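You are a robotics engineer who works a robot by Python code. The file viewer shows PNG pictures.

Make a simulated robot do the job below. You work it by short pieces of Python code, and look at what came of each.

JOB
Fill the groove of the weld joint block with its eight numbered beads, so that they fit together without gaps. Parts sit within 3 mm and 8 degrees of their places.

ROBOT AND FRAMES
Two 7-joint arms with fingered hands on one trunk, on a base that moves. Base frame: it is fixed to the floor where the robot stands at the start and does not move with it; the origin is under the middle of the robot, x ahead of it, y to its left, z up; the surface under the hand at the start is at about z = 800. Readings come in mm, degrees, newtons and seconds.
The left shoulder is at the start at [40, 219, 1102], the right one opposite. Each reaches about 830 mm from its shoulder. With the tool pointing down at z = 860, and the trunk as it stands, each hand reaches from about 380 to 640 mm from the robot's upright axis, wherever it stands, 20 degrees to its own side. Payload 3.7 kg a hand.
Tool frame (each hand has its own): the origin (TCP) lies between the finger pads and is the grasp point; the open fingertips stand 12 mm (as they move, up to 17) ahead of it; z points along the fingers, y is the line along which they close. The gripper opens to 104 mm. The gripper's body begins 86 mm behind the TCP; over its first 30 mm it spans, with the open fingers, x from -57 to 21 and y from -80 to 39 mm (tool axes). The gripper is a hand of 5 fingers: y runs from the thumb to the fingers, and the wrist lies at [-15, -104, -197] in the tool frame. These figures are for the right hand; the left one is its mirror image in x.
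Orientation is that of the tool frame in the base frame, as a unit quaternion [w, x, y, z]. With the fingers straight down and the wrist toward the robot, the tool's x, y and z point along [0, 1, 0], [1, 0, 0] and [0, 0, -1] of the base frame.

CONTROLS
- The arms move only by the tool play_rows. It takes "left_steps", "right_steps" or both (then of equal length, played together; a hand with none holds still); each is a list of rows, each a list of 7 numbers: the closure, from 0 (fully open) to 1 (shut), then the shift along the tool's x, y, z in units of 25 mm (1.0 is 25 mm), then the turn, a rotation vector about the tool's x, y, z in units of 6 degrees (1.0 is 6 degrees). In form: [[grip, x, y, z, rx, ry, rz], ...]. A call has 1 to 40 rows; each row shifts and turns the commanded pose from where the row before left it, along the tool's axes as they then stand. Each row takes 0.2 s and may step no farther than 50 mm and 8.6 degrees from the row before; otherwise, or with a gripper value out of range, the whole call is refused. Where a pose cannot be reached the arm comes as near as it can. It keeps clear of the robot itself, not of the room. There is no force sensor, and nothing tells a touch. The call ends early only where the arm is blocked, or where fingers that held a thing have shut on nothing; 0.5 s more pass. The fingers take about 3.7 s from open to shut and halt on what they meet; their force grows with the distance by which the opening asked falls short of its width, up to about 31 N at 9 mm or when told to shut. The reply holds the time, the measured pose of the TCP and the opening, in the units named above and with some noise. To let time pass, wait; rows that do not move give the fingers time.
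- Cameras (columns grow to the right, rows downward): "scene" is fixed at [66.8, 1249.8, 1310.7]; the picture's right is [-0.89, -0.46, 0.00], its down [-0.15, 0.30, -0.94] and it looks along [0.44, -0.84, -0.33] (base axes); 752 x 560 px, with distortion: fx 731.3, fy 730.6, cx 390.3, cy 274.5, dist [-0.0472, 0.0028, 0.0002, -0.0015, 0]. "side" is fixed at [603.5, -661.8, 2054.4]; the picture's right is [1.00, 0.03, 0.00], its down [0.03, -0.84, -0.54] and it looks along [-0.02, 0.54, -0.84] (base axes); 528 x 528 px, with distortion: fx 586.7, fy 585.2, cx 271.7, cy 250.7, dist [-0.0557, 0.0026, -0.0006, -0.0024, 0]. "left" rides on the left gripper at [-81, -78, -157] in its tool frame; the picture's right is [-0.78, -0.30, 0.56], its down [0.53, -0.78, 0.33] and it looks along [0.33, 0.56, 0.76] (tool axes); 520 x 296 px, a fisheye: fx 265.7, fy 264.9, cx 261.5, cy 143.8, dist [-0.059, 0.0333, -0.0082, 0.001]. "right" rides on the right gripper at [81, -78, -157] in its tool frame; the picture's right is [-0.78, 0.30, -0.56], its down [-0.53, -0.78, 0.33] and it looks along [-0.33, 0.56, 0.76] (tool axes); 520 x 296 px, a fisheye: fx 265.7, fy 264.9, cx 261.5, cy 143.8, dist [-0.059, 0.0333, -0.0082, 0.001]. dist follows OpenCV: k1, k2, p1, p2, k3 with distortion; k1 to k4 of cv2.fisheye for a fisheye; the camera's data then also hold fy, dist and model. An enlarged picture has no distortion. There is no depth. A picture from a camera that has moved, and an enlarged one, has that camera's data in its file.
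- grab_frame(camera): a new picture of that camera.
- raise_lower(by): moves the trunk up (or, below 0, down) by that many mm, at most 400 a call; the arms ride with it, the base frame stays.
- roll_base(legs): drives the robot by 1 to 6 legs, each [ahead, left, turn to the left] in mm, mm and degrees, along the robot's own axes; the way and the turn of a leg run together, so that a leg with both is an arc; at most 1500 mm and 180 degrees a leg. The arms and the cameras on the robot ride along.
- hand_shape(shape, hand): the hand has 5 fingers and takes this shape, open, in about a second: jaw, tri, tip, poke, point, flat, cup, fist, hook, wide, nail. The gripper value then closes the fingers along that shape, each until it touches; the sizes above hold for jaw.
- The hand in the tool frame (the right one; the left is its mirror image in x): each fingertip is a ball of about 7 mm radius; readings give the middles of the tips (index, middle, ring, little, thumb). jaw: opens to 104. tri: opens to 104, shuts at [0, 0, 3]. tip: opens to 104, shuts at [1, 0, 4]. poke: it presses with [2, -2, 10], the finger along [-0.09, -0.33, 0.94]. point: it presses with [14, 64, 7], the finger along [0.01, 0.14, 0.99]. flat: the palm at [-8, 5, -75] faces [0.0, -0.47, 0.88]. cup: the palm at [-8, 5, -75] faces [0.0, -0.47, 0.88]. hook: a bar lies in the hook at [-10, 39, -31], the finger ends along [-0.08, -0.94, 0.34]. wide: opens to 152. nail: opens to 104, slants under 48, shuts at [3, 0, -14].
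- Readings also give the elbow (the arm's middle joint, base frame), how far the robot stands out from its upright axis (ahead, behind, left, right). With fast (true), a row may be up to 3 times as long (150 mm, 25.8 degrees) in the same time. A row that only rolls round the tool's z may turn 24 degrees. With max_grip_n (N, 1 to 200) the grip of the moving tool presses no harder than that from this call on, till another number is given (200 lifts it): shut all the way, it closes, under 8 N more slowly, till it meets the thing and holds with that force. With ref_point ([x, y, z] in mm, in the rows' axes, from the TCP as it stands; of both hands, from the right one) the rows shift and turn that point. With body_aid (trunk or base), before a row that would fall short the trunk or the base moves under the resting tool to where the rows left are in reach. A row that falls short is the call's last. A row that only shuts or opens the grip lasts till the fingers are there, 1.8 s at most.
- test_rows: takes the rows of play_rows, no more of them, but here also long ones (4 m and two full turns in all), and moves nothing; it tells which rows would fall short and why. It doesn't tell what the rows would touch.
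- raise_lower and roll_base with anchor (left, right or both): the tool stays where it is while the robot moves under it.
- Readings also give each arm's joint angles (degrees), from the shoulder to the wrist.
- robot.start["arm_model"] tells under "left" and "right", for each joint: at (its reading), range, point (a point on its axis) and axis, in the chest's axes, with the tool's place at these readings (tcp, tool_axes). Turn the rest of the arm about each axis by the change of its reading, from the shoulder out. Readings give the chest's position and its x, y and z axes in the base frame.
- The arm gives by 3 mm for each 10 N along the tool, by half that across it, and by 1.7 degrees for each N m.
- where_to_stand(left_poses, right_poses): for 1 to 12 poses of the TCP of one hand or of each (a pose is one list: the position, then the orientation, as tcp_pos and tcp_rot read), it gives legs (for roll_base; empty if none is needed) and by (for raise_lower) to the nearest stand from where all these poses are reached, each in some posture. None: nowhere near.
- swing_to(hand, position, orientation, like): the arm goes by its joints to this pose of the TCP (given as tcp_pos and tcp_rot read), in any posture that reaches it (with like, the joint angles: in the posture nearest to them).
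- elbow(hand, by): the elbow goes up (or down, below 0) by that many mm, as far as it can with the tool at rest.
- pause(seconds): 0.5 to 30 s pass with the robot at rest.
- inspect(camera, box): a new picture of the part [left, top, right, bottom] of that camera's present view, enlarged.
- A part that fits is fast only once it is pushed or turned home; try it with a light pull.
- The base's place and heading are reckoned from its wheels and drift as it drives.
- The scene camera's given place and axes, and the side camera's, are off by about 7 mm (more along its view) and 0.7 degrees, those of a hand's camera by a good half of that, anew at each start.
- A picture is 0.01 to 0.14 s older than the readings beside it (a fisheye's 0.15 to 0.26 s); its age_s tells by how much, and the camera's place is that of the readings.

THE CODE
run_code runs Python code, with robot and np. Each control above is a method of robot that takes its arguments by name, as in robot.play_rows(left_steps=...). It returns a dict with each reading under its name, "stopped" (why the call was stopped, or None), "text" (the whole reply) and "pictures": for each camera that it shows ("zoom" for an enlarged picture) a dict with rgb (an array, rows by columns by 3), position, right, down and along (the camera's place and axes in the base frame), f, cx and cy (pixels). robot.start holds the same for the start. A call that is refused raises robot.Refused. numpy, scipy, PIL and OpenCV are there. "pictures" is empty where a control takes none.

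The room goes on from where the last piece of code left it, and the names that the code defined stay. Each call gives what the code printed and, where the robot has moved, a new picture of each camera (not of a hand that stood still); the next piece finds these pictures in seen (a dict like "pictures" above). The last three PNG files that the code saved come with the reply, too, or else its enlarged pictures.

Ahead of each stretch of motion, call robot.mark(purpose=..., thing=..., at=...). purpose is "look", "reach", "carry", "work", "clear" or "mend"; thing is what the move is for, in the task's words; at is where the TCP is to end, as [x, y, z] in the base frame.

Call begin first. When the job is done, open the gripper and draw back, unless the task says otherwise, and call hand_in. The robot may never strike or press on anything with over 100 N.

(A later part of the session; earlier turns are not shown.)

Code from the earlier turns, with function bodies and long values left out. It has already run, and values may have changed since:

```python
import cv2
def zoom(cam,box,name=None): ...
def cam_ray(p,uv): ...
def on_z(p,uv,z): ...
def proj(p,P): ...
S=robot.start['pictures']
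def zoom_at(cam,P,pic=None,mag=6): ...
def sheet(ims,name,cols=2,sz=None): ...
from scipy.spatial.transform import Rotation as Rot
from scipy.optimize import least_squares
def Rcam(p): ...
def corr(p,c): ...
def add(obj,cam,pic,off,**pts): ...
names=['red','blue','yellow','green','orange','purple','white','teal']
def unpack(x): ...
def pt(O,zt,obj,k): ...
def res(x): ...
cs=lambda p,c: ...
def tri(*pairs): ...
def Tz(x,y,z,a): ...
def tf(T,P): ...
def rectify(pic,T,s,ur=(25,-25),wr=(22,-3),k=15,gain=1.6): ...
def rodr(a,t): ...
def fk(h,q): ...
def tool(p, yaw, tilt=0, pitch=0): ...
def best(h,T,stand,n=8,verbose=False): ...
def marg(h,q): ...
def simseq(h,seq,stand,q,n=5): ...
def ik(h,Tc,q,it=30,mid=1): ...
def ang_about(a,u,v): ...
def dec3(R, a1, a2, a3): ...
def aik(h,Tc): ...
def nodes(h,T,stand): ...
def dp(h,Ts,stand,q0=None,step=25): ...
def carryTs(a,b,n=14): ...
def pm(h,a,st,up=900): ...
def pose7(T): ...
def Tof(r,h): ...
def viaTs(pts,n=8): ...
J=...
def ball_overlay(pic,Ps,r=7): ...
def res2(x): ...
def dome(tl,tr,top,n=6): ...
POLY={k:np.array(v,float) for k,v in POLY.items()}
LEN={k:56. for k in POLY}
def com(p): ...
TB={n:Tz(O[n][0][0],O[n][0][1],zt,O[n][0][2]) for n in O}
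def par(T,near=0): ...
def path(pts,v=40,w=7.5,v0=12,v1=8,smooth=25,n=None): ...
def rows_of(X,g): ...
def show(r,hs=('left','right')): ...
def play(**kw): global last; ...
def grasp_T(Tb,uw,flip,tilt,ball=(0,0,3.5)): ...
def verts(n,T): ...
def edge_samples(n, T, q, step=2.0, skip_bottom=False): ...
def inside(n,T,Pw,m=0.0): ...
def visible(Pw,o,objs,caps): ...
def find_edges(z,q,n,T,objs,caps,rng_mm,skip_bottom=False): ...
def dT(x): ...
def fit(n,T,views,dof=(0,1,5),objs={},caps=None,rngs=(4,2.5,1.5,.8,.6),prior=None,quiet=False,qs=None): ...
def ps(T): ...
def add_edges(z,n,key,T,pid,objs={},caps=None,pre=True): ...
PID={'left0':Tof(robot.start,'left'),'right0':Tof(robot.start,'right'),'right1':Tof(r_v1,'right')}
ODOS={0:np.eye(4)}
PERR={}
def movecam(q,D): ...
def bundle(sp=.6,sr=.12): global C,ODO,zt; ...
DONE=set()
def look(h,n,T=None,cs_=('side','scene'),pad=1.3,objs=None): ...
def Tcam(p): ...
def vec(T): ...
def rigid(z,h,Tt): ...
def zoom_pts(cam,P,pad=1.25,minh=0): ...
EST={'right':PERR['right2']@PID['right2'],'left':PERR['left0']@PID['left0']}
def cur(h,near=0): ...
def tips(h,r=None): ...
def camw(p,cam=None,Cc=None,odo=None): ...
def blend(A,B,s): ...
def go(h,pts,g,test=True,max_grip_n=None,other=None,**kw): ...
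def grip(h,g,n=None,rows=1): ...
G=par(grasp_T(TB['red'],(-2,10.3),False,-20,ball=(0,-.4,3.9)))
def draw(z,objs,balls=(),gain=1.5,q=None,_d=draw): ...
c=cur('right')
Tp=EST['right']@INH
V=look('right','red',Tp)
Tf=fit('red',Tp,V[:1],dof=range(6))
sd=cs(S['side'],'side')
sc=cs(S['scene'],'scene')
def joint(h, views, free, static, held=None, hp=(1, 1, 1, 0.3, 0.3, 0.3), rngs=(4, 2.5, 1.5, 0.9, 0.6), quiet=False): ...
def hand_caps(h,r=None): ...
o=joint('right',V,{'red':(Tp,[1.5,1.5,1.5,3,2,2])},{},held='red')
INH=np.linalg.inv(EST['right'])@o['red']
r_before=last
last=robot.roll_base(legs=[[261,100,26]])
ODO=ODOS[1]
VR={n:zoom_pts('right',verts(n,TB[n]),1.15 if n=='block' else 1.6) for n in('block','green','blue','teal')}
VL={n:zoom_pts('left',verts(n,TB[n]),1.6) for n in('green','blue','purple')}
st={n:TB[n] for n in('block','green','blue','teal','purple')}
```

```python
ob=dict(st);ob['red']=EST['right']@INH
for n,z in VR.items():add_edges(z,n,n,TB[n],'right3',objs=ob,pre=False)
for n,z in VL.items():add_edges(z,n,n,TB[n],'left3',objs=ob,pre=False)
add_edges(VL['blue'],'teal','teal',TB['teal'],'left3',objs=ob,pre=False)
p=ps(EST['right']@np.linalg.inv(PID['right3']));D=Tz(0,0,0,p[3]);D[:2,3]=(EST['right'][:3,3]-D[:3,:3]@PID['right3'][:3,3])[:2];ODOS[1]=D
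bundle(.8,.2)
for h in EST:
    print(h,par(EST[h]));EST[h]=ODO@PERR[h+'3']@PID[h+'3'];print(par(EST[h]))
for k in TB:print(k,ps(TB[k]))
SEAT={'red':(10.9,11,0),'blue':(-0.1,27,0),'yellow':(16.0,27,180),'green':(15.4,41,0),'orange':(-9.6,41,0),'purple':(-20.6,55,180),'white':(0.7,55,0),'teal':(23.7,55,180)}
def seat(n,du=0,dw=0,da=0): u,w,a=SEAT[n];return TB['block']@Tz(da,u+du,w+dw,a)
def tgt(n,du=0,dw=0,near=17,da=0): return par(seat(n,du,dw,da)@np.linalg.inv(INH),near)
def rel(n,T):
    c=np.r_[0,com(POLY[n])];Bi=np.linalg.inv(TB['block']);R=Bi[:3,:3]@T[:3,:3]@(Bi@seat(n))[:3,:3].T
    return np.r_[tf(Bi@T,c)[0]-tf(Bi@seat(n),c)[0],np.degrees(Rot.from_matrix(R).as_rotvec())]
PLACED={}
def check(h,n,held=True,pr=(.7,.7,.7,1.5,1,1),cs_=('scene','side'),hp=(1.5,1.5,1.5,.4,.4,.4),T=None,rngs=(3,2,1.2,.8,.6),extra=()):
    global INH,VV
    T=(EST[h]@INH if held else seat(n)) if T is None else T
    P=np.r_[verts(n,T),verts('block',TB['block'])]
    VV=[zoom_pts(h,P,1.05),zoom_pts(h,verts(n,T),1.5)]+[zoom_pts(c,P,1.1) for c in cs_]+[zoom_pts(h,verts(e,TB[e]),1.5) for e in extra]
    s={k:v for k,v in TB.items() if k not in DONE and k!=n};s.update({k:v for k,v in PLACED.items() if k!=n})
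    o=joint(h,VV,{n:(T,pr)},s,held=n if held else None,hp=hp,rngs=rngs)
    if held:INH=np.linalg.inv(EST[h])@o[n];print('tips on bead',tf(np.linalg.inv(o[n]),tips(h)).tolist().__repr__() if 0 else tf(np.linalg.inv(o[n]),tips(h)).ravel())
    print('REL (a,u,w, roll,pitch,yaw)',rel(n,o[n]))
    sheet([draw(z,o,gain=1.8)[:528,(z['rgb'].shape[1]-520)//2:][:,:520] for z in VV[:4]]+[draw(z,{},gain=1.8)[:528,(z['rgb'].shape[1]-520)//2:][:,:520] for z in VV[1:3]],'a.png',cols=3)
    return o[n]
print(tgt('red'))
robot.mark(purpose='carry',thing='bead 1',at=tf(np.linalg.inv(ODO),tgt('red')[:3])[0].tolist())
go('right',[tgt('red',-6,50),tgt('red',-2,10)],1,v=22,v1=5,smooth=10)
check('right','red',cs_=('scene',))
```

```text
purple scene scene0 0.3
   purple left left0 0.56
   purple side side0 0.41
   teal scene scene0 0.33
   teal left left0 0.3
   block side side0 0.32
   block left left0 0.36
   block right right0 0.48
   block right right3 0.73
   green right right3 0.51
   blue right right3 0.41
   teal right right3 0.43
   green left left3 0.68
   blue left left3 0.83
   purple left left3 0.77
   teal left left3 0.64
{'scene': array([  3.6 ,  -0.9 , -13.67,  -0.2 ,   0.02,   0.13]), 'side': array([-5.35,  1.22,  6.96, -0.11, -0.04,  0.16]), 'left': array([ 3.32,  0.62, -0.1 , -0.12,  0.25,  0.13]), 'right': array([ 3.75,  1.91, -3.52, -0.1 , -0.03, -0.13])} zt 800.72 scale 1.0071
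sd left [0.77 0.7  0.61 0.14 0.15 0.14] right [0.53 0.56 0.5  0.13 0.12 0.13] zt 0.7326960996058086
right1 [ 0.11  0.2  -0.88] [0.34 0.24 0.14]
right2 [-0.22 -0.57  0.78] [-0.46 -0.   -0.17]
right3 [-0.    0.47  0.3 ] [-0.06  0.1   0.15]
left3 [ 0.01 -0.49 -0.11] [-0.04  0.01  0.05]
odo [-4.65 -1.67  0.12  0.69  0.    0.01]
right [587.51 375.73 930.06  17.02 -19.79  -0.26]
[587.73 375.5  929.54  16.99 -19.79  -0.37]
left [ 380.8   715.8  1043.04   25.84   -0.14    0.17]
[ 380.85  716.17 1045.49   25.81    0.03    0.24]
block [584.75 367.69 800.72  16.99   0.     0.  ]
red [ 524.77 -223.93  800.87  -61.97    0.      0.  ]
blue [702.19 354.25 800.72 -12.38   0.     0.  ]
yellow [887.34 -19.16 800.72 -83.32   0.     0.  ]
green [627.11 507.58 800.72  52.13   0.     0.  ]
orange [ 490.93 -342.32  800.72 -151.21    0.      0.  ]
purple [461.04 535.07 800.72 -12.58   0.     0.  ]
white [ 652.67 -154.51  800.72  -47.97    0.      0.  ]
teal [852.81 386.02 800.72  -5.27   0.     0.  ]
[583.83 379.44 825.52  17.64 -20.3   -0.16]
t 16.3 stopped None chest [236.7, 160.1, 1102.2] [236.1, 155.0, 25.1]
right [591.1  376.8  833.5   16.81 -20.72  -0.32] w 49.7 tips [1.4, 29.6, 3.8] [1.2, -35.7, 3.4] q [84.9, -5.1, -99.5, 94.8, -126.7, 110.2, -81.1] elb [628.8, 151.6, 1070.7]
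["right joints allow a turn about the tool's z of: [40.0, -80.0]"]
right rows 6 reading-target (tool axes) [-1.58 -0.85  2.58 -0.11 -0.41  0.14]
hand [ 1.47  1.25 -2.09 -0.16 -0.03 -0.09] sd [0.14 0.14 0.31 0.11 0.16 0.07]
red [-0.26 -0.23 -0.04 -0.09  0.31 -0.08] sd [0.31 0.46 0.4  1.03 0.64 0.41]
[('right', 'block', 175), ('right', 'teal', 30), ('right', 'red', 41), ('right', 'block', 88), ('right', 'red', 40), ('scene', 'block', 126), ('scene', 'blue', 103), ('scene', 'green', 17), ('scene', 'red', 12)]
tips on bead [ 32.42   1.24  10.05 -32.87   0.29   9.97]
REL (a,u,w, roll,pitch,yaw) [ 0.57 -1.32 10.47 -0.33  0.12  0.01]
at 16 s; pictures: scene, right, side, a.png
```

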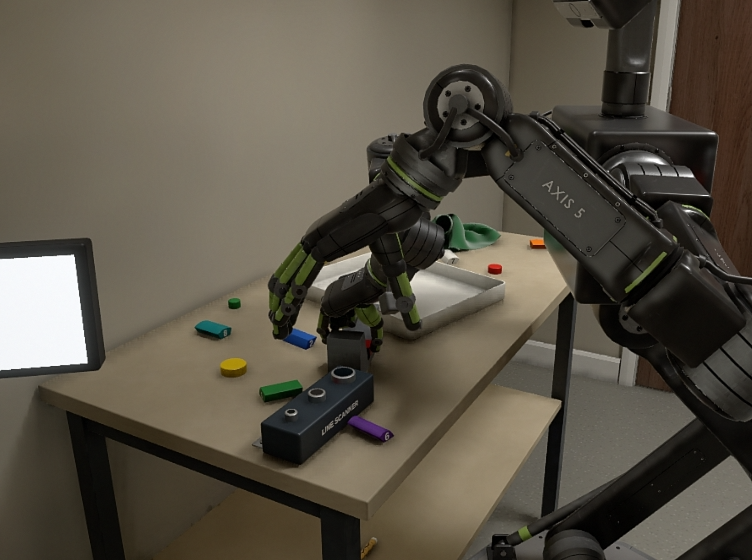

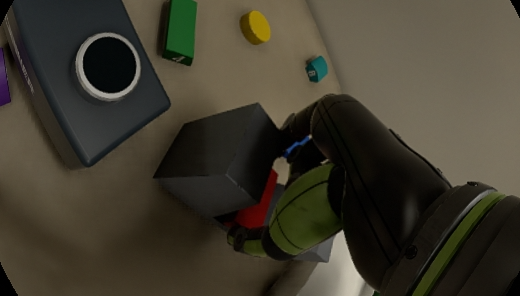

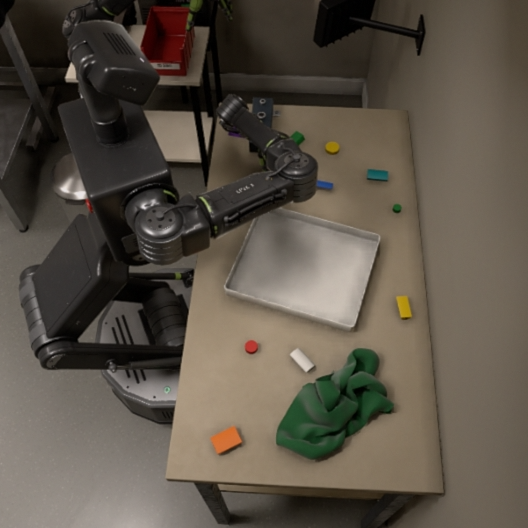

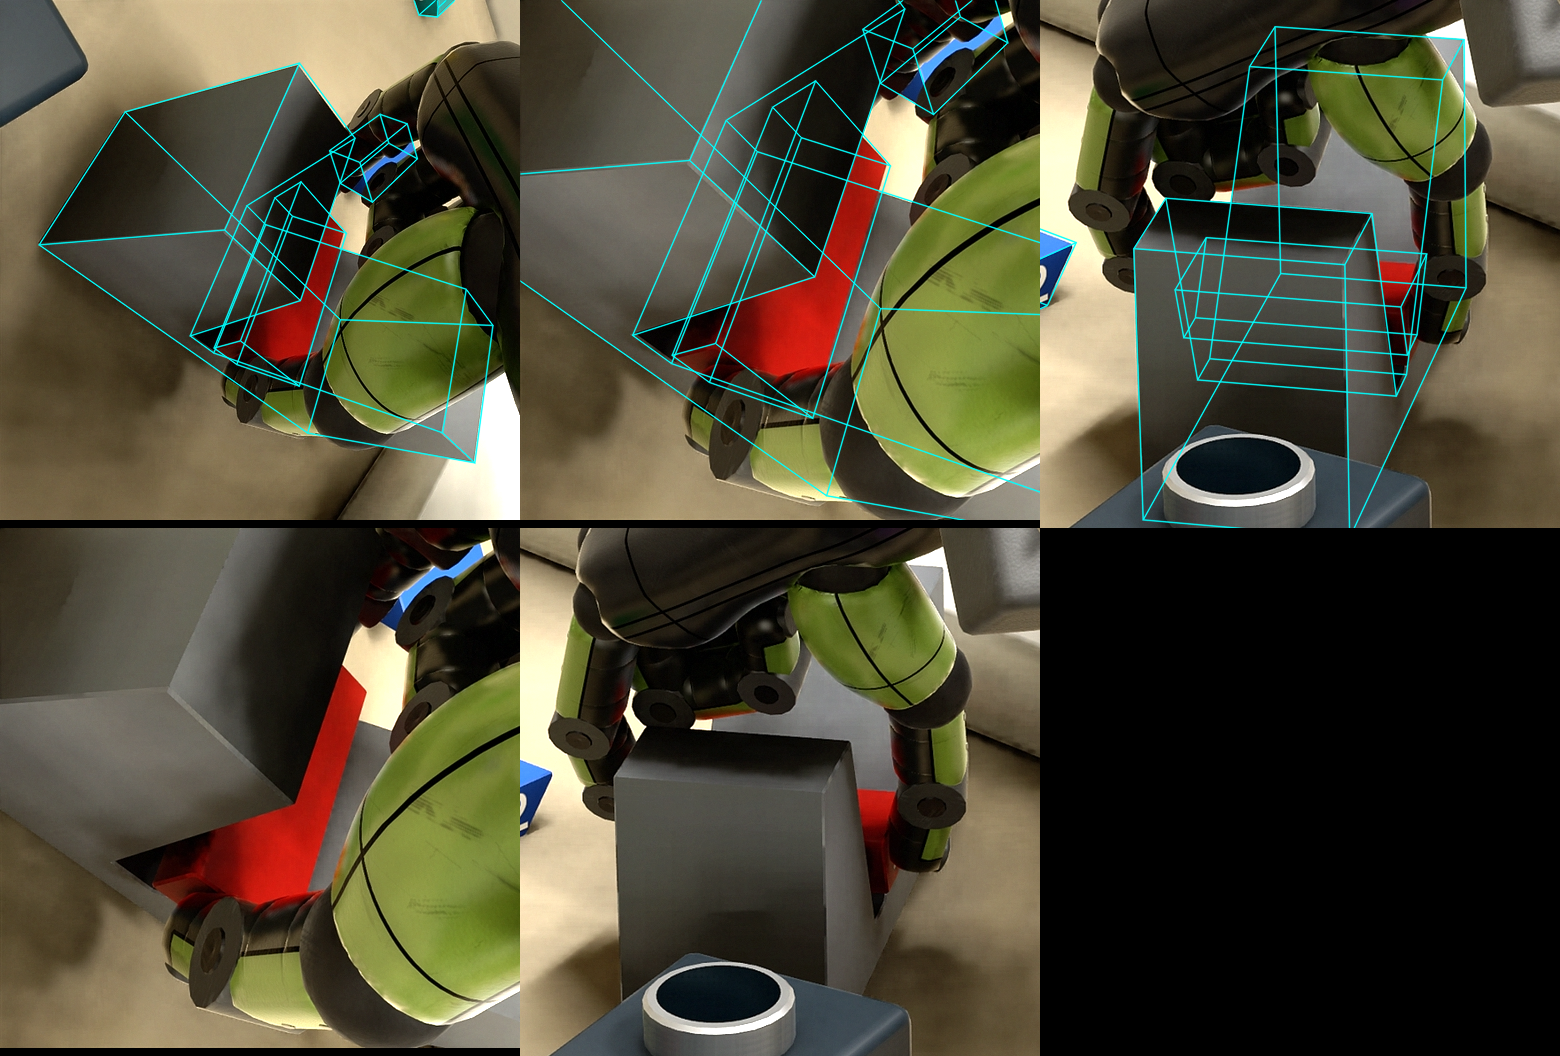

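```python
def mark(purpose,thing,p): robot.mark(purpose=purpose,thing=thing,at=[round(float(v),1) for v in tf(np.linalg.inv(ODO),np.array(p)[:3])[0]])
_bl=blend
def blend(A,B,s): return _bl(A,B,s*.5)
mark('carry','bead 1',tgt('red'))
go('right',[tgt('red',0,0.1)],1,v=5,v0=5,v1=2.5)
Tq=check('right','red',cs_=('scene',))
```

```text
t 17.1 stopped None chest [236.5, 159.7, 1102.2] [236.1, 155.0, 25.1]
right [589.8  378.4  826.9   16.9  -20.36  -0.19] w 49.4 tips [1.4, 29.6, 3.8] [0.1, -36.0, 3.2] q [84.2, -5.2, -100.3, 94.4, -127.3, 109.3, -80.7] elb [627.7, 148.2, 1067.7]
["right joints allow a turn about the tool's z of: [40.0, -80.0]"]
right rows 3 reading-target (tool axes) [-3.   -1.87 -0.36  0.31 -0.14  0.02]
hand [-1.42 -0.13 -1.99  0.18  0.05 -0.09] sd [0.16 0.15 0.29 0.12 0.18 0.08]
red [-0.15  0.15 -0.24 -0.52 -0.19 -0.24] sd [0.36 0.54 0.49 1.17 0.86 0.83]
[('right', 'block', 155), ('right', 'teal', 18), ('right', 'red', 12), ('right', 'block', 80), ('right', 'red', 16), ('scene', 'block', 108), ('scene', 'blue', 102), ('scene', 'green', 17), ('scene', 'red', 18)]
tips on bead [ 32.56   1.22  10.21 -33.01  -0.98  10.89]
REL (a,u,w, roll,pitch,yaw) [-0.31 -0.49  2.23 -0.47  0.02 -0.22]
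at 17 s; pictures: scene, right, side, a.png
```

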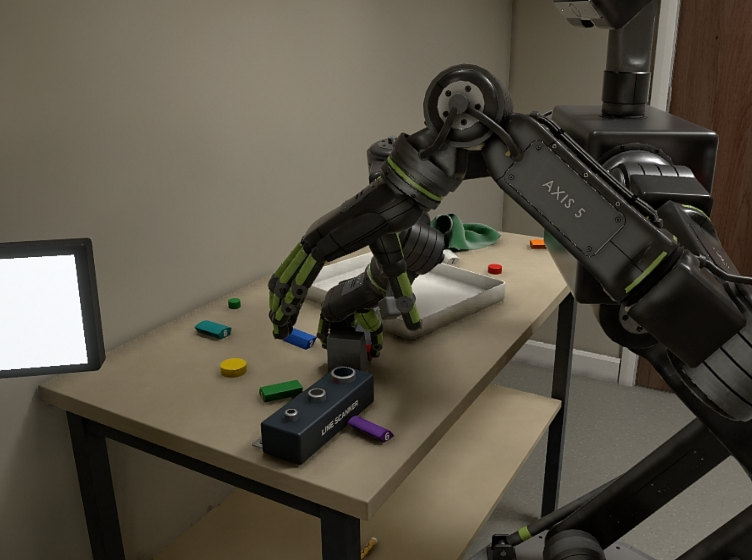

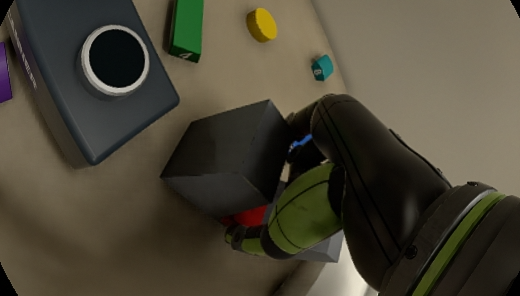

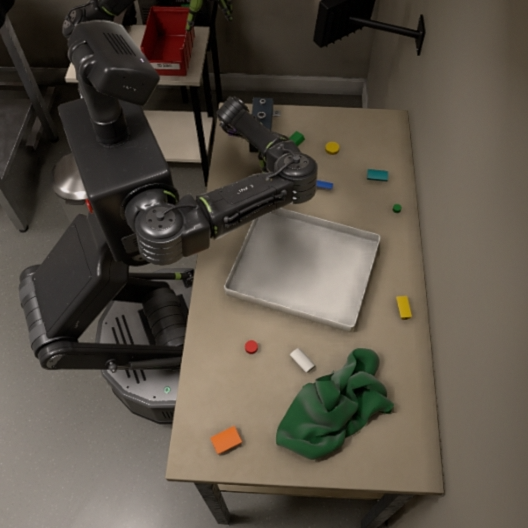

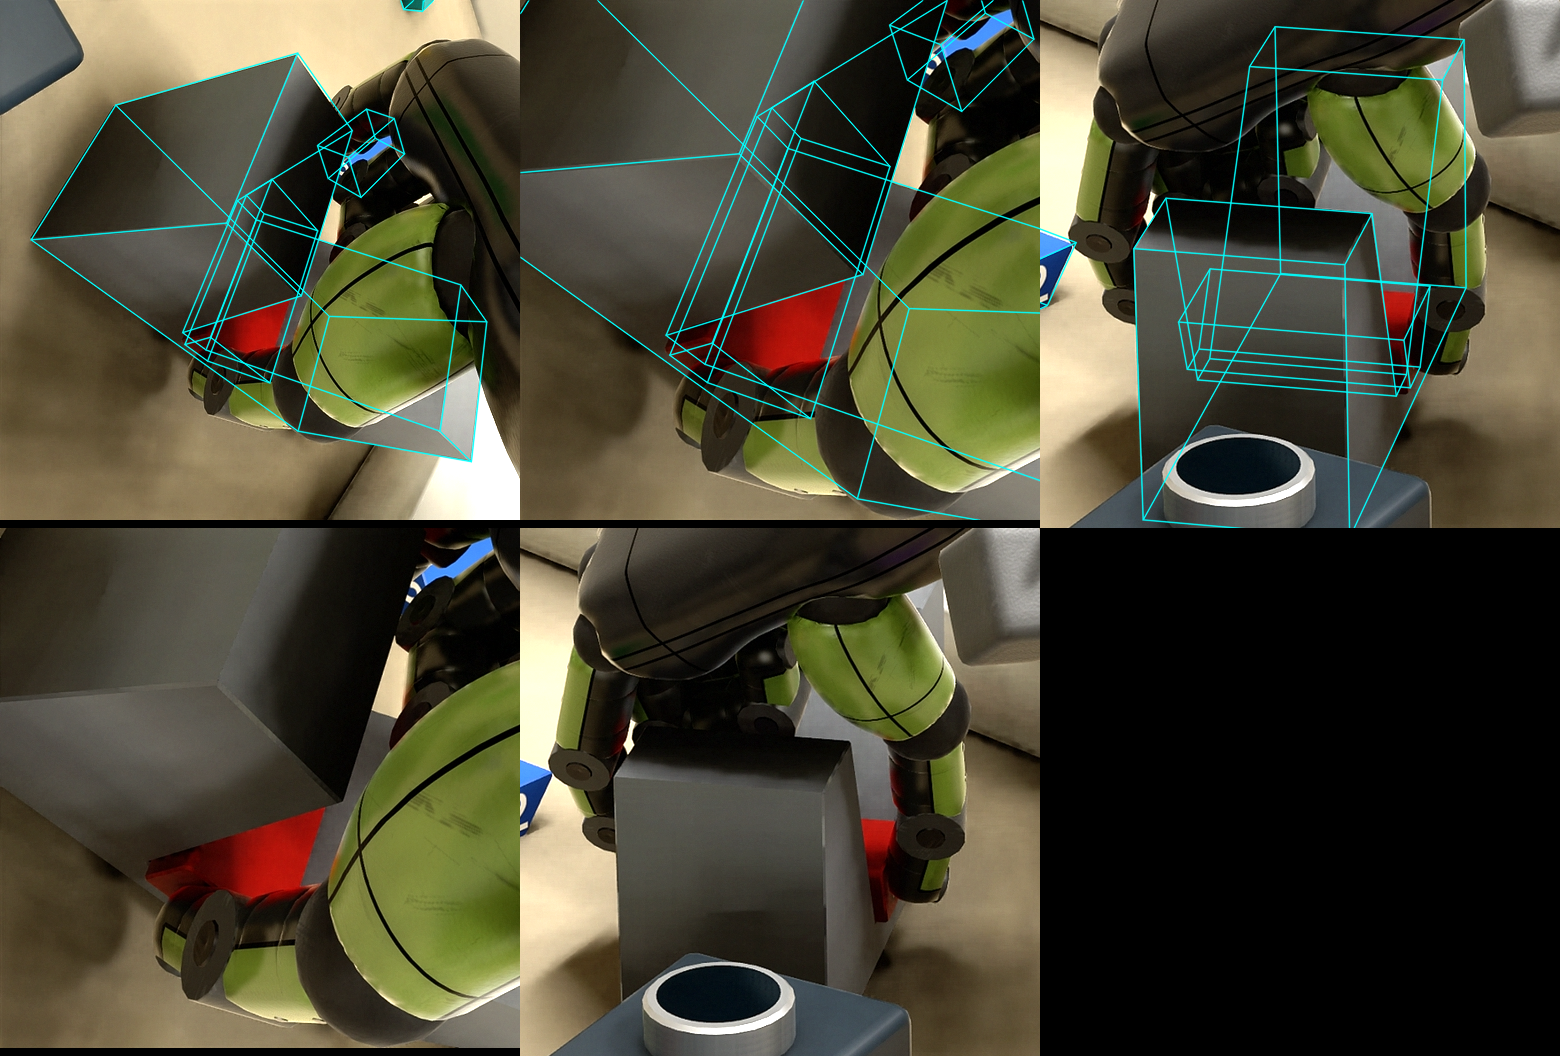

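```python
def crop(z,P,half_mm,objs={},gain=2.5,size=520):
    q=camw(z);u,v=proj(q,P)[0];k=q['f']/((P-q['position'])@q['along']);s=size/(2*half_mm*k)
    M=np.array([[s,0,size/2-s*u],[0,s,size/2-s*v]]);z2=dict(z);z2.pop('lab',None)
    z2['rgb']=cv2.warpAffine(z['rgb'],M,(size,size),flags=cv2.INTER_CUBIC);z2['f']=z['f']*s;z2['cx']=z['cx']*s+M[0,2];z2['cy']=z['cy']*s+M[1,2]
    z2['rgb']=(255*(z2['rgb']/255.)**(1/ (1+.3*gain))).astype(np.uint8)
    return draw(z2,objs,gain=1)
P=tf(TB['block'],(-28,10,18))[0]
a=zoom_pts('scene',[P],minh=20);b=zoom_pts('right',[P],minh=36)
ob={'red':Tq,'block':TB['block']}
sheet([crop(a,P,22),crop(a,P,22,ob),crop(b,P,22),crop(b,P,22,ob)],'a.png')
print(last['right_fingertips'],r_before['right_fingertips'])
```

```text
[[1.4, 29.6, 3.8], [-7.6, -3.2, -59.0], [-24.9, -3.8, -66.0], [-37.1, -5.9, -71.6], [0.1, -36.0, 3.2]] [[0.1, 30.0, 4.1], [-7.6, -3.2, -59.0], [-25.5, -5.1, -66.4], [-37.1, -5.9, -71.6], [-0.1, -35.9, 3.0]]
at 17 s; pictures: a.png
```

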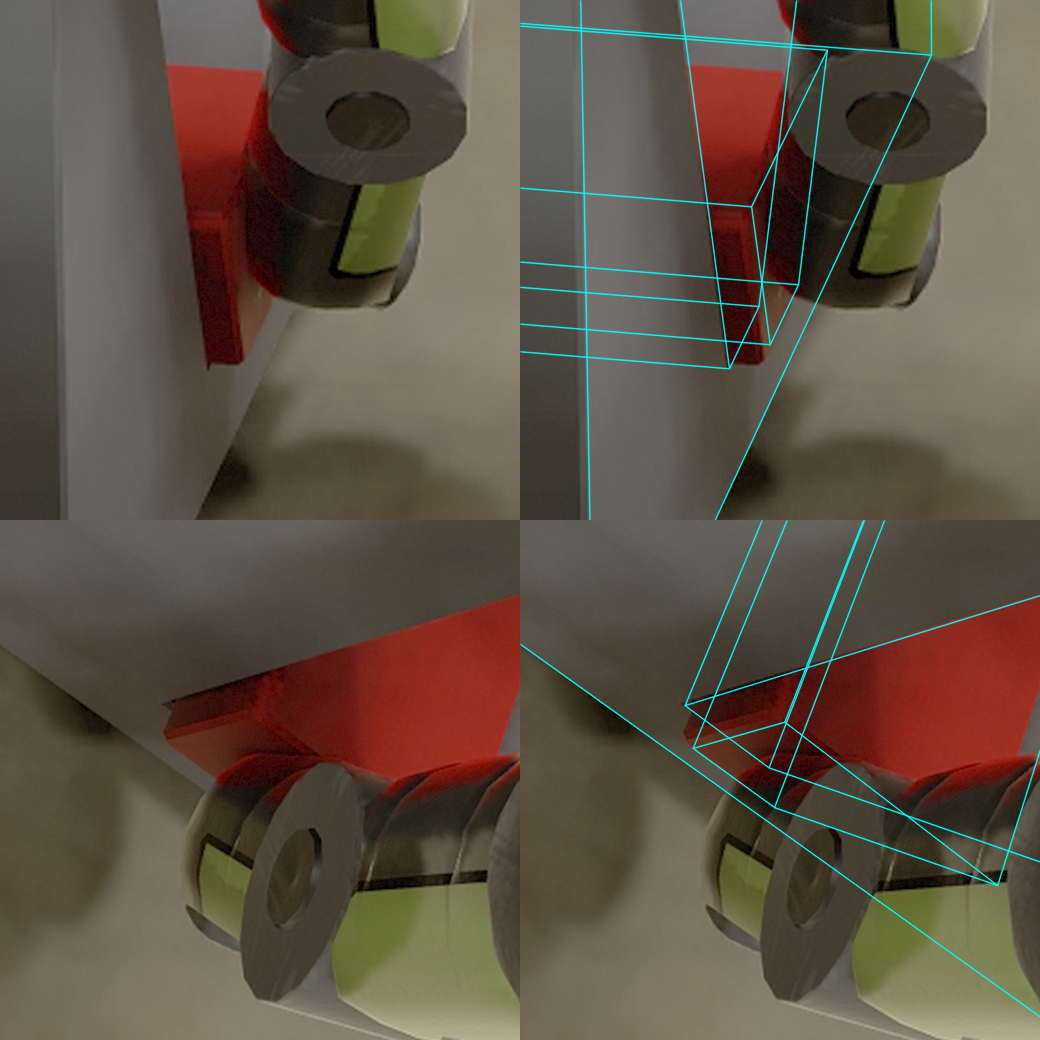

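```python
mark('clear','bead 1',cur('right')+[0,0,80,0,0,0])
grip('right',0.34)
a=zoom_pts('scene',[P],minh=20);b=zoom_pts('right',[P],minh=36)
ob={'red':seat('red'),'block':TB['block']}
sheet([crop(a,P,22),crop(a,P,22,ob),crop(b,P,22),crop(b,P,22,ob)],'a.png')
def hand_pts(h,T):
    s=np.array([1 if h=='right' else -1,1,1]);P=np.array([[0,45,0],[0,-45,0],[-15,10,-70],[-15,-45,-125],[-15,-104,-197],[81,-78,-157]])*s
    return tf(T,P),np.array([15,15,50,45,65,30])
def go2(plan,test=True):
    # plan: {hand:(pts,grip,delay,path kwargs)}
    Xs={}
    for h,(pts,g,d,kw) in plan.items():
        X=path([cur(h,pts[0][3])]+list(pts),**kw);Xs[h]=np.r_[np.repeat(X[:1],d,0),X]
    n=max(len(X) for X in Xs.values());k={}
    for h in Xs:
        Xs[h]=np.r_[Xs[h],np.repeat(Xs[h][-1:],n-len(Xs[h]),0)];k[h+'_steps']=rows_of(Xs[h],plan[h][1])
    dm=[]
    for a,b in zip(Xs['left'],Xs['right']):
        (A,ra),(B,rb)=hand_pts('left',tool(a[:3],*a[3:])),hand_pts('right',tool(b[:3],*b[3:]));dm.append((np.linalg.norm(A[:,None]-B[None],axis=2)-ra[:,None]-rb[None]).min())
    t=robot.test_rows(**k)['text'];print('rows',n-1,'hand gap',round(min(dm)),t.split('\n')[0])
    if test=='only' or 'every row is in reach' not in t or 'short' in t or min(dm)<70:print('NOT PLAYED',t);return
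    r=play(**k)
    for h,X in Xs.items():
        Tt=tool(X[-1,:3],*X[-1,3:]);Tr=ODO@Tof(r,h);e=vec(np.linalg.inv(Tt)@Tr);print(h,'reading-target',e);EST[h]=Tr if (np.abs(e[:3]).max()>5 or r['stopped']) else _bl(Tt,Tr,.4)
    return r
BALL=(0,-2.4,3.7)
Gy=par(grasp_T(TB['yellow'],(0.3,9.6),True,-15,BALL));Gb=par(grasp_T(TB['blue'],(-5,9.6),False,12,BALL));print(Gy,Gb)
c=cur('right')
plan={'right':([c+[1,-4,95,0,0,0],[760,150,925,57,-18,0],Gy+[-12,0,95,0,0,0],Gy+[0,0,28,0,0,0]],0.34,0,dict(v0=8,smooth=18)),'left':([Gb+[-10,40,130,5,0,0],Gb+[0,0,85,0,0,0],Gb+[0,0,26,0,0,0]],0.31,7,dict(smooth=18))}
go2(plan,test='only')
```

```text
t 18.4 stopped None chest [236.7, 160.1, 1102.1] [236.1, 155.0, 25.2]
right [590.1  378.3  825.    17.1  -20.18  -0.01] w 71.0 tips [0.7, 40.9, 3.7] [0.3, -43.3, 3.3] q [84.1, -5.2, -100.4, 94.3, -127.4, 109.1, -80.6] elb [626.8, 150.8, 1065.2]
["right joints allow a turn about the tool's z of: [40.0, -80.0]"]
[886.41 -16.86 813.89  96.68 -15.     0.  ] [703.3  348.1  813.94 -12.38  12.    -0.  ]
rows 25 hand gap 182 right hand would fall short: row 13, 14, 15, 16, 17 (row 13: joint 3, 7 at its end (1 is at the shoulder); short by 17.0 mm and 3.0 degrees; another posture of the arm reaches the last pose; with body_aid the robot looks for a place from which the rows are in reach)
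NOT PLAYED right hand would fall short: row 13, 14, 15, 16, 17 (row 13: joint 3, 7 at its end (1 is at the shoulder); short by 17.0 mm and 3.0 degrees; another posture of the arm reaches the last pose; with body_aid the robot looks for a place from which the rows are in reach)
left fingertips at the last pose, as now bent (base frame): [[766.0, 329.0, 837.0], [771.0, 345.0, 840.0], [775.0, 361.0, 847.0], [775.0, 372.0, 869.0], [653.0, 361.0, 839.0]]
right fingertips at the last pose, as now bent (base frame): [[883.0, 19.0, 835.0], [883.0, -26.0, 887.0], [896.0, -26.0, 901.0], [906.0, -27.0, 910.0], [892.0, -64.0, 835.0]]
at 18 s; pictures: scene, right, side, a.png
```

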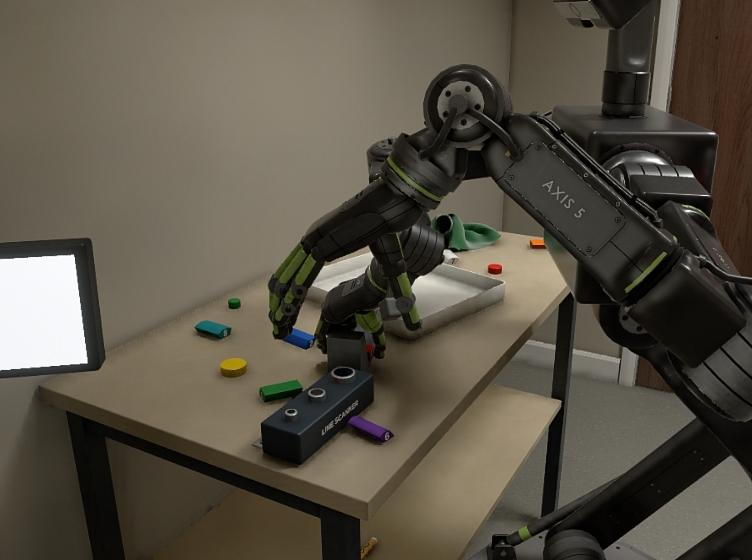

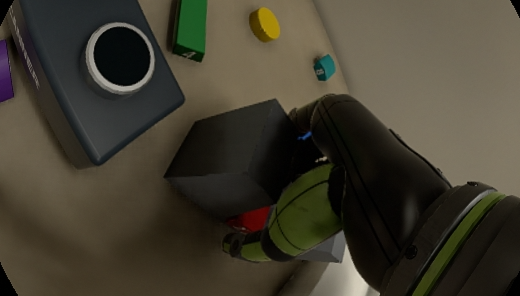

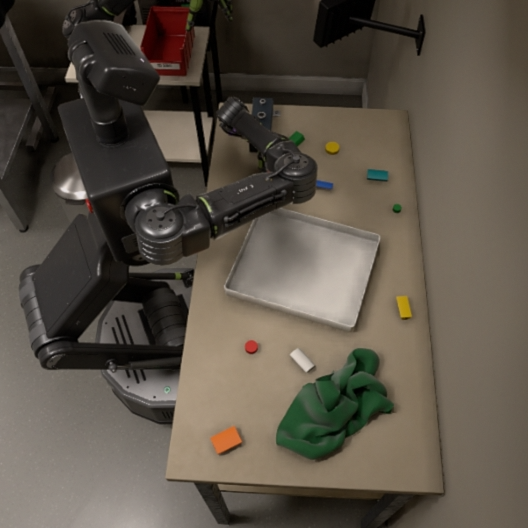

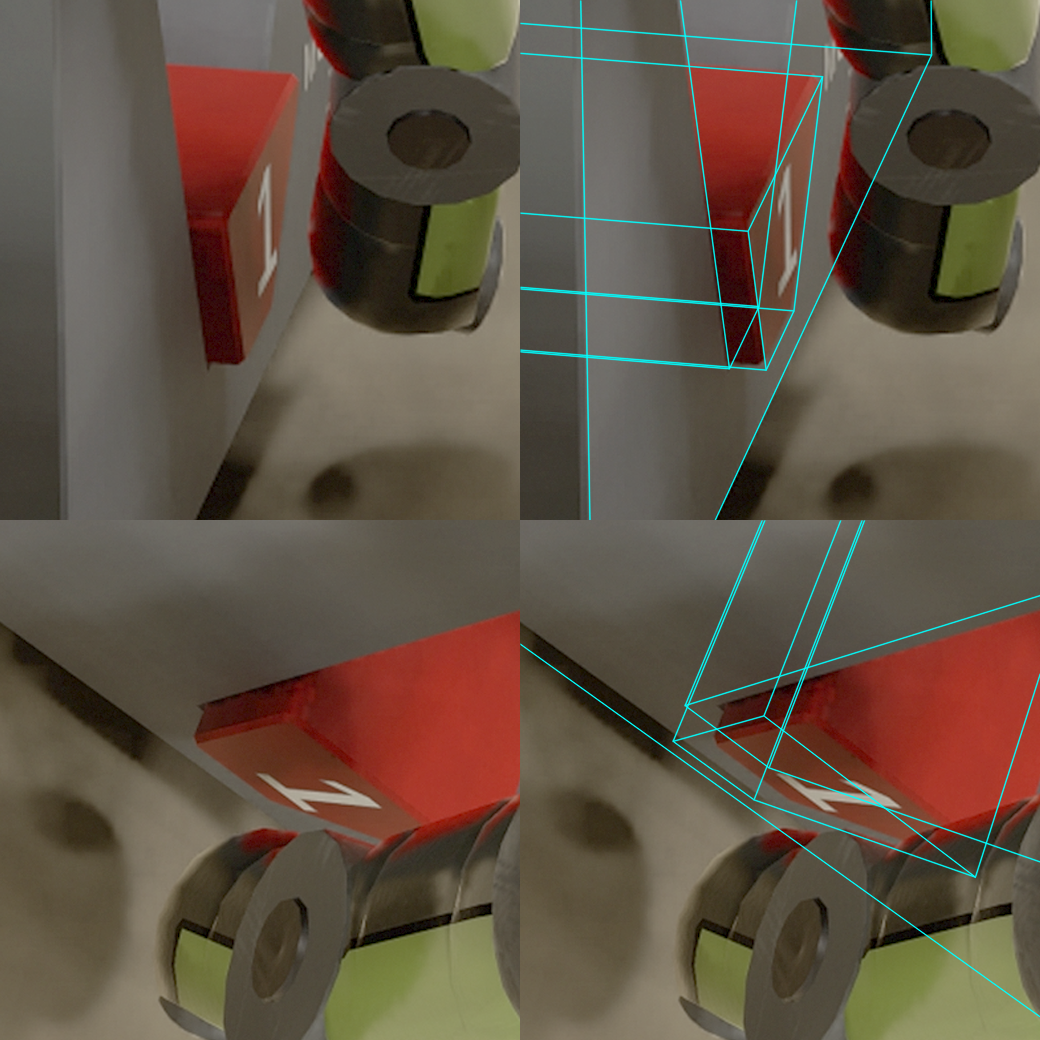

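```python
def chest():
    T=np.eye(4);T[:3,:3]=Rot.from_matrix(np.array(last['chest axes']).T).as_matrix();T[:3,3]=last['chest position'];return ODO@T
def track(h,X,q=None,pr=2,mid=0):
    q=np.array(last[h+'_joint angles'] if q is None else q);Ci=np.linalg.inv(chest());out=[]
    for i,(a,b) in enumerate(zip(X[:-1],X[1:])):
        for s in(.5,1):
            x=a+(b-a)*s;q,e,P=ik(h,Ci@tool(x[:3],*x[3:]),q,it=6,mid=mid)
        out.append(marg(h,q))
        if pr and (i%pr==0 or i==len(X)-2):print(i+1,x.round(),q.round(),tf(chest(),P[3])[0].round(),round(e,1))
    return min(out),q
def tst(h,pts,g=.34,**kw):
    X=path([cur(h,pts[0][3])]+list(pts),**kw)
    while len(X)>41:X=np.r_[X[:-1:2],X[-1:]]
    return len(X)-1,robot.test_rows(**{h+'_steps':rows_of(X,g)})['text'].split('\n')[0]
pts=plan['right'][0]
track('right',path([c]+pts,v0=8,smooth=18))
print(tst('right',pts,v0=8,smooth=18))
for via in ([760,150,925,35,-18,0],[760,150,925,80,-18,0],[820,220,925,57,-18,0],[760,150,925,57,0,0],[800,300,925,60,-10,0]):
    print(via,tst('right',[pts[0],via]+pts[2:],v0=8,smooth=18))
```

```text
1 [584. 379. 840.  18. -20.  -0.] [  85.   -5.  -99.   94. -126.  110.  -81.] [ 624.  153. 1074.] 0.0
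3 [585. 376. 887.  18. -20.  -0.] [  90.   -5.  -95.   96. -123.  114.  -83.] [ 627.  150. 1099.] 0.0
5 [615. 337. 923.  24. -20.  -0.] [  94.    7.  -92.  108. -122.  111.  -90.] [ 657.   95. 1124.] 0.0
7 [663. 275. 924.  35. -19.  -0.] [  95.   26.  -93.  121. -126.  100. -104.] [ 680.   -7. 1127.] 0.0
9 [712. 212. 924.  46. -19.  -0.] [  95.   45.  -93.  126. -127.   84. -123.] [ 669. -115. 1124.] 0.0
11 [760. 150. 924.  57. -18.  -0.] [  95.   63.  -93.  124. -121.   66. -149.] [ 628. -204. 1117.] 0.0
13 [803.  87. 919.  72. -17.   0.] [  95.   75.  -94.  114. -100.   51. -189.] [ 587. -255. 1110.] 0.0
15 [845.  26. 913.  87. -16.   0.] [  92.   78.  -92.   96.  -72.   54. -234.] [ 576. -265. 1106.] 0.0
17 [877. -16. 891.  96. -15.   0.] [  88.   75.  -91.   79.  -58.   62. -260.] [ 589. -253. 1100.] 0.0
19 [885. -17. 853.  97. -15.   0.] [  84.   73.  -92.   75.  -55.   58. -266.] [ 596. -245. 1090.] 0.0
20 [886. -17. 842.  97. -15.   0.] [  82.   72.  -93.   74.  -54.   57. -267.] [ 598. -242. 1087.] 0.0
(20, 'right hand would fall short: row 13, 14, 15, 16, 17 (row 13: joint 3, 7 at its end (1 is at the shoulder); short by 17.0 mm and 3.0 degrees; another posture of the arm reaches the last pose; with body_aid the robot looks for a place from which the rows are in reach)')
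[760, 150, 925, 35, -18, 0] (23, 'right hand would fall short: row 15, 16, 17, 18, 19, 20 (row 15: joint 7 at its end (1 is at the shoulder); short by 7.0 mm and 2.0 degrees; another posture of the arm reaches the last pose; with body_aid the robot looks for a place from which the rows are in reach)')
[760, 150, 925, 80, -18, 0] (21, 'right hand would fall short: row 13, 14, 15, 16, 17, 18 (row 13: joint 3, 7 at its end (1 is at the shoulder); short by 34.0 mm and 4.0 degrees; another posture of the arm reaches the last pose; with body_aid the robot looks for a place from which the rows are in reach)')
[820, 220, 925, 57, -18, 0] (21, 'right hand would fall short: row 13, 14, 15, 16, 17, 18 (row 13: joint 7 at its end (1 is at the shoulder); short by 7.0 mm and 1.0 degrees; another posture of the arm reaches the last pose; with body_aid the robot looks for a place from which the rows are in reach)')
[760, 150, 925, 57, 0, 0] (20, 'right hand would fall short: row 12, 13, 14, 15, 16, 17 (row 12: joint 7 at its end (1 is at the shoulder); short by 12.0 mm and 3.0 degrees; another posture of the arm reaches the last pose; with body_aid the robot looks for a place from which the rows are in reach)')
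[800, 300, 925, 60, -10, 0] (22, 'right hand would fall short: row 13, 14, 15, 16, 17, 18, 19 (row 13: joint 7 at its end (1 is at the shoulder); short by 37.0 mm and 4.0 degrees; another posture of the arm reaches the last pose; with body_aid the robot looks for a place from which the rows are in reach)')
at 18 s; pictures: scene, side
```

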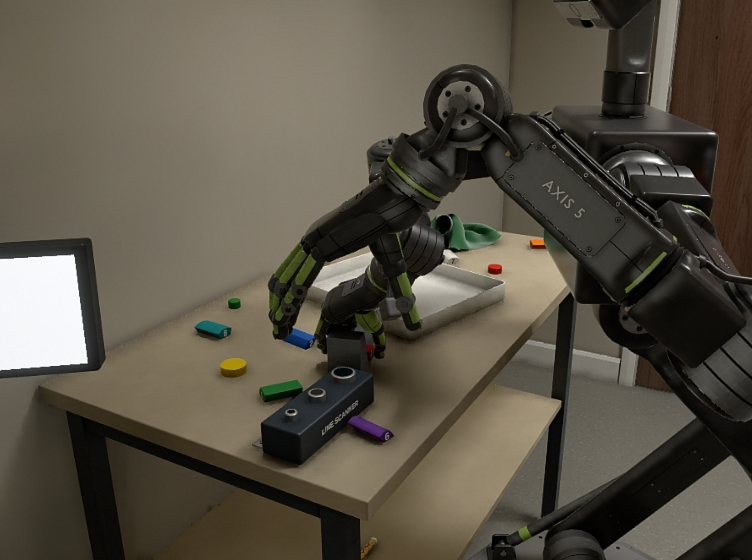

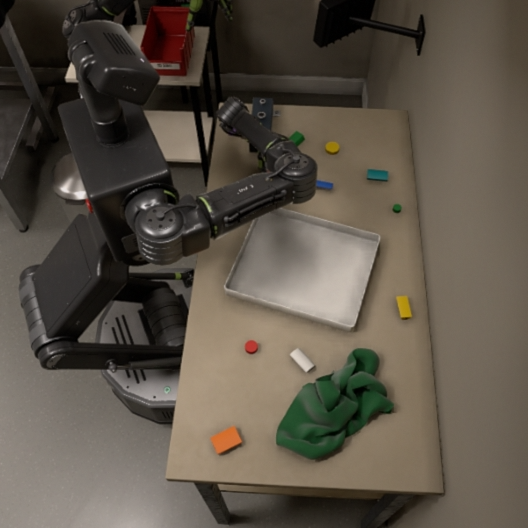

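```python
BR=0
def nodes(h,T,stand):
    r=aik(h,np.linalg.inv(Tz(*stand))@T)
    if r is None:return None
    Q,E,M=r;Ew=tf(Tz(*stand),E)
    ok=(M>-5)&((Ew[:,2]>930)|(Ew[:,0]<290))&((np.abs(E[:,1])>200)|(E[:,0]>200))&(Q[:,5]*BR>=0)&(Q[:,2]<60)&(Q[:,0]>-20)
    return (Q[ok],Ew[ok],M[ok]) if ok.any() else None
stand=tuple(ps(chest())[:4]);print(stand)
J['3']=('right',[(887,-17,812,97,-15),(880,-17,900,97,-15),(583,385,900,17,-15),(583,385,837,17,-15)])
J['7b']=('right',[(656,-152,812,-48,0),(656,-152,890,-48,0),(680,100,890,-10,0),(587,368,895,17,0),(587,368,865,17,0)])
J['7c']=('right',[(656,-152,812,-48,10),(656,-152,890,-48,10),(680,100,890,-10,10),(587,368,895,17,10),(587,368,865,17,10)])
for k,(h,p) in J.items():
    for BR in(1,-1):
        v,pa=dp(h,viaTs(p),stand);print(k,h,BR,round(v))
        if v>-9:
            for i in(0,len(pa)//3,2*len(pa)//3,-1):print('     ',pa[i][0].round(),pa[i][1].round())
BR=0
```

```text
(np.float64(232.5671993899614), np.float64(154.03493822458404), np.float64(1102.2273412981122), np.float64(25.939430342541815))
2 left 1 22
      [  94.   14. -112.   97. -132.   57. -120.] [ 429.  554. 1116.]
      [ 108.   14. -114.  100. -117.   55. -123.] [ 417.  548. 1195.]
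      [ 117.   13. -119.  117. -116.   71.  -89.] [ 405.  537. 1238.]
      [ 110.    9. -124.  120. -123.   76.  -74.] [ 428.  528. 1201.]
2 left -1 22
      [  91.   15. -109.   97.   47.  -59.   58.] [ 426.  558. 1102.]
      [ 108.   14. -114.  100.   63.  -55.   57.] [ 417.  548. 1195.]
      [ 117.   13. -119.  117.   64.  -71.   91.] [ 405.  537. 1238.]
      [ 110.    9. -124.  120.   57.  -76.  106.] [ 428.  528. 1201.]
3 right 1 -99
3 right -1 17
      [ 55.  68. -58.  72. 113. -63. -86.] [ 594. -237. 1035.]
      [ 105.   74. -109.  112.   87.  -45.  -15.] [ 589. -252. 1123.]
      [ 109.   25. -112.  122.   59.  -79.   85.] [ 668.  -11. 1194.]
      [  96.   -6. -109.   96.   64.  -97.  108.] [ 622.  156. 1129.]
4 left 1 20
      [  97.   21. -117.   97. -120.   87.  -76.] [ 401.  586. 1129.]
      [ 109.   22. -117.   99. -109.   89.  -81.] [ 386.  583. 1195.]
      [ 102.   24. -104.  119. -121.   93.  -89.] [ 387.  594. 1159.]
      [  93.   22. -105.  123. -132.   92.  -90.] [ 398.  590. 1114.]
4 left -1 20
      [  97.   21. -117.   97.   60.  -87.  104.] [ 401.  586. 1129.]
      [ 109.   22. -117.   99.   71.  -89.   99.] [ 386.  583. 1195.]
      [ 102.   24. -104.  119.   59.  -93.   91.] [ 387.  594. 1159.]
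      [  93.   22. -105.  123.   48.  -92.   90.] [ 398.  590. 1114.]
5 right 1 4
      [   0.  124. -114.  108.   67.   61.   14.] [ 475. -277. 1266.]
      [ 26. 130. -64. 116. -13.  37.  90.] [ 407. -290. 1278.]
      [ 63.  52. -54.  98. -70.  93. 114.] [ 642. -158. 1019.]
      [ 82.   3. -87.  63. -63. 101.  72.] [ 645.  114. 1059.]
5 right -1 -99
6 left 1 19
      [ 100.   78. -122.  122.  -71.   38.  111.] [ 111.  678. 1108.]
      [ 92.  72. -94. 119. -61.  60. 105.] [ 151.  683. 1107.]
      [ 91.  41. -93.  98. -51.  80.  74.] [ 316.  650. 1106.]
      [  94.   13. -105.   73.  -45.   93.   42.] [ 432.  549. 1120.]
6 left -1 19
      [ 100.   78. -122.  122.  109.  -38.  -69.] [ 111.  678. 1108.]
      [ 92.  72. -94. 119. 119. -60. -75.] [ 151.  683. 1107.]
      [  91.   41.  -93.   98.  129.  -80. -106.] [ 316.  650. 1106.]
      [  94.   13. -105.   73.  135.  -93. -138.] [ 432.  549. 1120.]
7 right 1 17
      [ 41.  99. -66.  98. -50.  79.  63.] [ 489. -319. 1131.]
      [ 57.  81. -55. 106. -57.  98.  87.] [ 557. -280. 1075.]
      [ 84.  41. -82.  94. -57.  96.  89.] [ 675.  -92. 1078.]
      [  91.    1. -101.   61.  -49.   95.   68.] [ 643.  125. 1105.]
7 right -1 17
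      [  41.   99.  -66.   98.  130.  -79. -117.] [ 489. -319. 1131.]
      [ 57.  81. -55. 106. 123. -98. -93.] [ 557. -280. 1075.]
      [ 84.  41. -82.  94. 123. -96. -91.] [ 675.  -92. 1078.]
      [  91.    1. -101.   61.  131.  -95. -112.] [ 643.  125. 1105.]
8 left 1 -4
      [  62.  -15.  -21.   39. -164.   64.  174.] [461. 406. 975.]
      [  66.   -4.  -28.   55. -131.   85.  146.] [451. 468. 989.]
      [ 75.   8. -57.  54. -83. 107.  92.] [ 439.  525. 1033.]
      [ 80.  13. -82.  73. -70. 115.  57.] [ 427.  550. 1053.]
8 left -1 18
      [ 81.  -3. -91.  39.  76. -46.  15.] [ 468.  472. 1051.]
      [ 81.   9. -72.  55.  89. -64. -26.] [ 440.  533. 1062.]
      [ 92.  12. -96.  54. 132. -90. -95.] [ 435.  545. 1113.]
      [ 105.    8. -123.   73.  141.  -93. -139.] [ 439.  525. 1173.]
7b right 1 -4
      [ 114.  109. -135.  142. -147.   97.  -69.] [ 429. -335. 1052.]
      [ 117.   81. -123.  148. -125.  102.  -61.] [ 557. -280. 1122.]
      [ 104.   38. -108.  135. -119.   96.  -56.] [ 673.  -78. 1160.]
      [  85.    9.  -93.  112. -131.  102.  -71.] [ 660.   83. 1072.]
7b right -1 -4
      [ 114.  109. -135.  142.   33.  -97.  111.] [ 429. -335. 1052.]
      [ 117.   81. -123.  148.   55. -102.  119.] [ 557. -280. 1122.]
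      [ 104.   38. -108.  135.   61.  -96.  124.] [ 673.  -78. 1160.]
      [  85.    9.  -93.  112.   49. -102.  109.] [ 660.   83. 1072.]
7c right 1 -99
7c right -1 -99
at 18 s; pictures: none, as the robot has not moved
```

```python
def nodes(h,T,stand):
    r=aik(h,np.linalg.inv(Tz(*stand))@T)
    if r is None:return None
    Q,E,M=r;Ew=tf(Tz(*stand),E)
    ok=(M>-5)&((Ew[:,2]>930)|(Ew[:,0]<290))&((np.abs(E[:,1])>200)|(E[:,0]>200))&(Q[:,5]*BR>=0)
    return (Q[ok],Ew[ok],M[ok]) if ok.any() else None
opts={'209>377':[(491,-342,812,209,-10),(491,-342,880,209,-10),(650,-330,900,250,-10),(800,-100,900,300,-10),(780,180,900,345,-10),(590,360,900,377,-10),(590,360,851,377,-10)],
'209>377b':[(491,-342,812,209,-10),(491,-342,880,209,-10),(620,-350,900,260,-10),(800,-150,900,320,-10),(800,160,900,360,-10),(590,360,900,377,-10),(590,360,851,377,-10)],
'29>197':[(491,-342,812,29,0),(491,-342,880,29,0),(680,-250,900,80,0),(740,60,900,140,0),(590,360,900,197,0),(590,360,851,197,0)]}
for k,p in opts.items():
  for hd in (26,10,0,-10):
    for BR in(1,-1):
        Ts=viaTs(p)
        if hd!=26:
            Ts=viaTs(p[:3])
        v,pa=dp('right',Ts,stand[:3]+(hd,));print(k,hd,BR,round(v))
        if v>5:
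            for i in((0,len(pa)//4,len(pa)//2,3*len(pa)//4,-1) if hd==26 else (0,)):print('     ',pa[i][0].round(),pa[i][1].round())
BR=0
```

```text
209>377 26 1 -99
209>377 26 -1 -99
209>377 10 1 24
      [ -5. 113. -37. 108. -76.  82. -17.] [ 386. -344. 1215.]
209>377 10 -1 19
      [  83.   -0.  102.  108. -116.  -67.   58.] [ 622.  -21. 1059.]
209>377 0 1 15
      [-38. 116.   1. 103. -74.  87. -16.] [ 372. -353. 1198.]
209>377 0 -1 14
      [-40. 131. -10. 103. 118. -72. 158.] [ 418. -310. 1245.]
209>377 -10 1 7
      [109. -10. 133.  95.  23.  56. -84.] [ 538.  -84. 1190.]
209>377 -10 -1 6
      [ 110.   62. -135.   95.   98. -100.  165.] [ 337. -368. 1143.]
209>377b 26 1 10
      [ 49. 124. -93. 112. -84.  85. -20.] [ 376. -328. 1207.]
      [  31.  122.  -58.  116. -101.   87.  -58.] [ 424. -309. 1237.]
      [  66.   77.  -64.  116. -131.  105.  -95.] [ 575. -264. 1073.]
      [  87.   38.  -88.  112. -129.  103.  -92.] [ 679.  -75. 1091.]
      [  93.    3. -103.  106. -122.  100.  -71.] [ 649.  114. 1112.]
209>377b 26 -1 10
      [ 14. 125. -79. 112. 109. -65. 155.] [ 449. -288. 1264.]
      [ 31. 122. -58. 116.  79. -87. 122.] [ 424. -309. 1237.]
      [  66.   77.  -64.  116.   49. -105.   85.] [ 575. -264. 1073.]
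      [  87.   38.  -88.  112.   51. -103.   88.] [ 679.  -75. 1091.]
      [  93.    3. -103.  106.   58. -100.  109.] [ 649.  114. 1112.]
209>377b 10 1 24
      [ -5. 113. -37. 108. -76.  82. -17.] [ 386. -344. 1215.]
209>377b 10 -1 20
      [  83.   -0.  102.  108. -116.  -67.   58.] [ 622.  -21. 1059.]
209>377b 0 1 22
      [-38. 116.   1. 103. -74.  87. -16.] [ 372. -353. 1198.]
209>377b 0 -1 14
      [-40. 131. -10. 103. 118. -72. 158.] [ 418. -310. 1245.]
209>377b -10 1 10
      [-54. 135.  12.  95. -64.  80. -21.] [ 388. -322. 1219.]
209>377b -10 -1 10
      [-54. 135.  12.  95. 116. -80. 159.] [ 388. -322. 1219.]
29>197 26 1 12
      [-47.  15.  94. 108. -93.  98. 121.] [ 211. -217.  899.]
      [-51.  54.  78.  97. -74. 100. 113.] [ 365. -325.  991.]
      [ 27.  72. -13.  97. -67. 100. 104.] [ 554. -269. 1019.]
      [ 75.  36. -68.  88. -65. 102.  94.] [ 673.  -67. 1039.]
      [ 84.   3. -91.  63. -60.  99.  71.] [ 647.  115. 1069.]
29>197 26 -1 12
      [-47.  15.  94. 108.  87. -98. -59.] [ 211. -217.  899.]
      [ -51.   54.   78.   97.  106. -100.  -67.] [ 365. -325.  991.]
      [  27.   72.  -13.   97.  113. -100.  -76.] [ 554. -269. 1019.]
      [  75.   36.  -68.   88.  115. -102.  -86.] [ 673.  -67. 1039.]
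      [  84.    3.  -91.   63.  120.  -99. -109.] [ 647.  115. 1069.]
29>197 10 1 25
      [131.  44. 108. 112.  84.  73.  12.] [ 513. -259. 1240.]
29>197 10 -1 19
      [-43.  31.  73. 112.  86. -90. -50.] [ 170. -265.  907.]
29>197 0 1 25
      [  79.  118. -103.  112.  -61.   41.  125.] [ 141. -356. 1123.]
29>197 0 -1 25
      [  79.  118. -103.  112.  119.  -41.  -55.] [ 141. -356. 1123.]
29>197 -10 1 33
      [  80.  102. -100.  109.  -66.   42.  132.] [ 132. -372. 1106.]
29>197 -10 -1 33
      [  94.  103. -111.  109.  110.  -45.  -46.] [ 127. -370. 1091.]
at 18 s; pictures: none, as the robot has not moved
```

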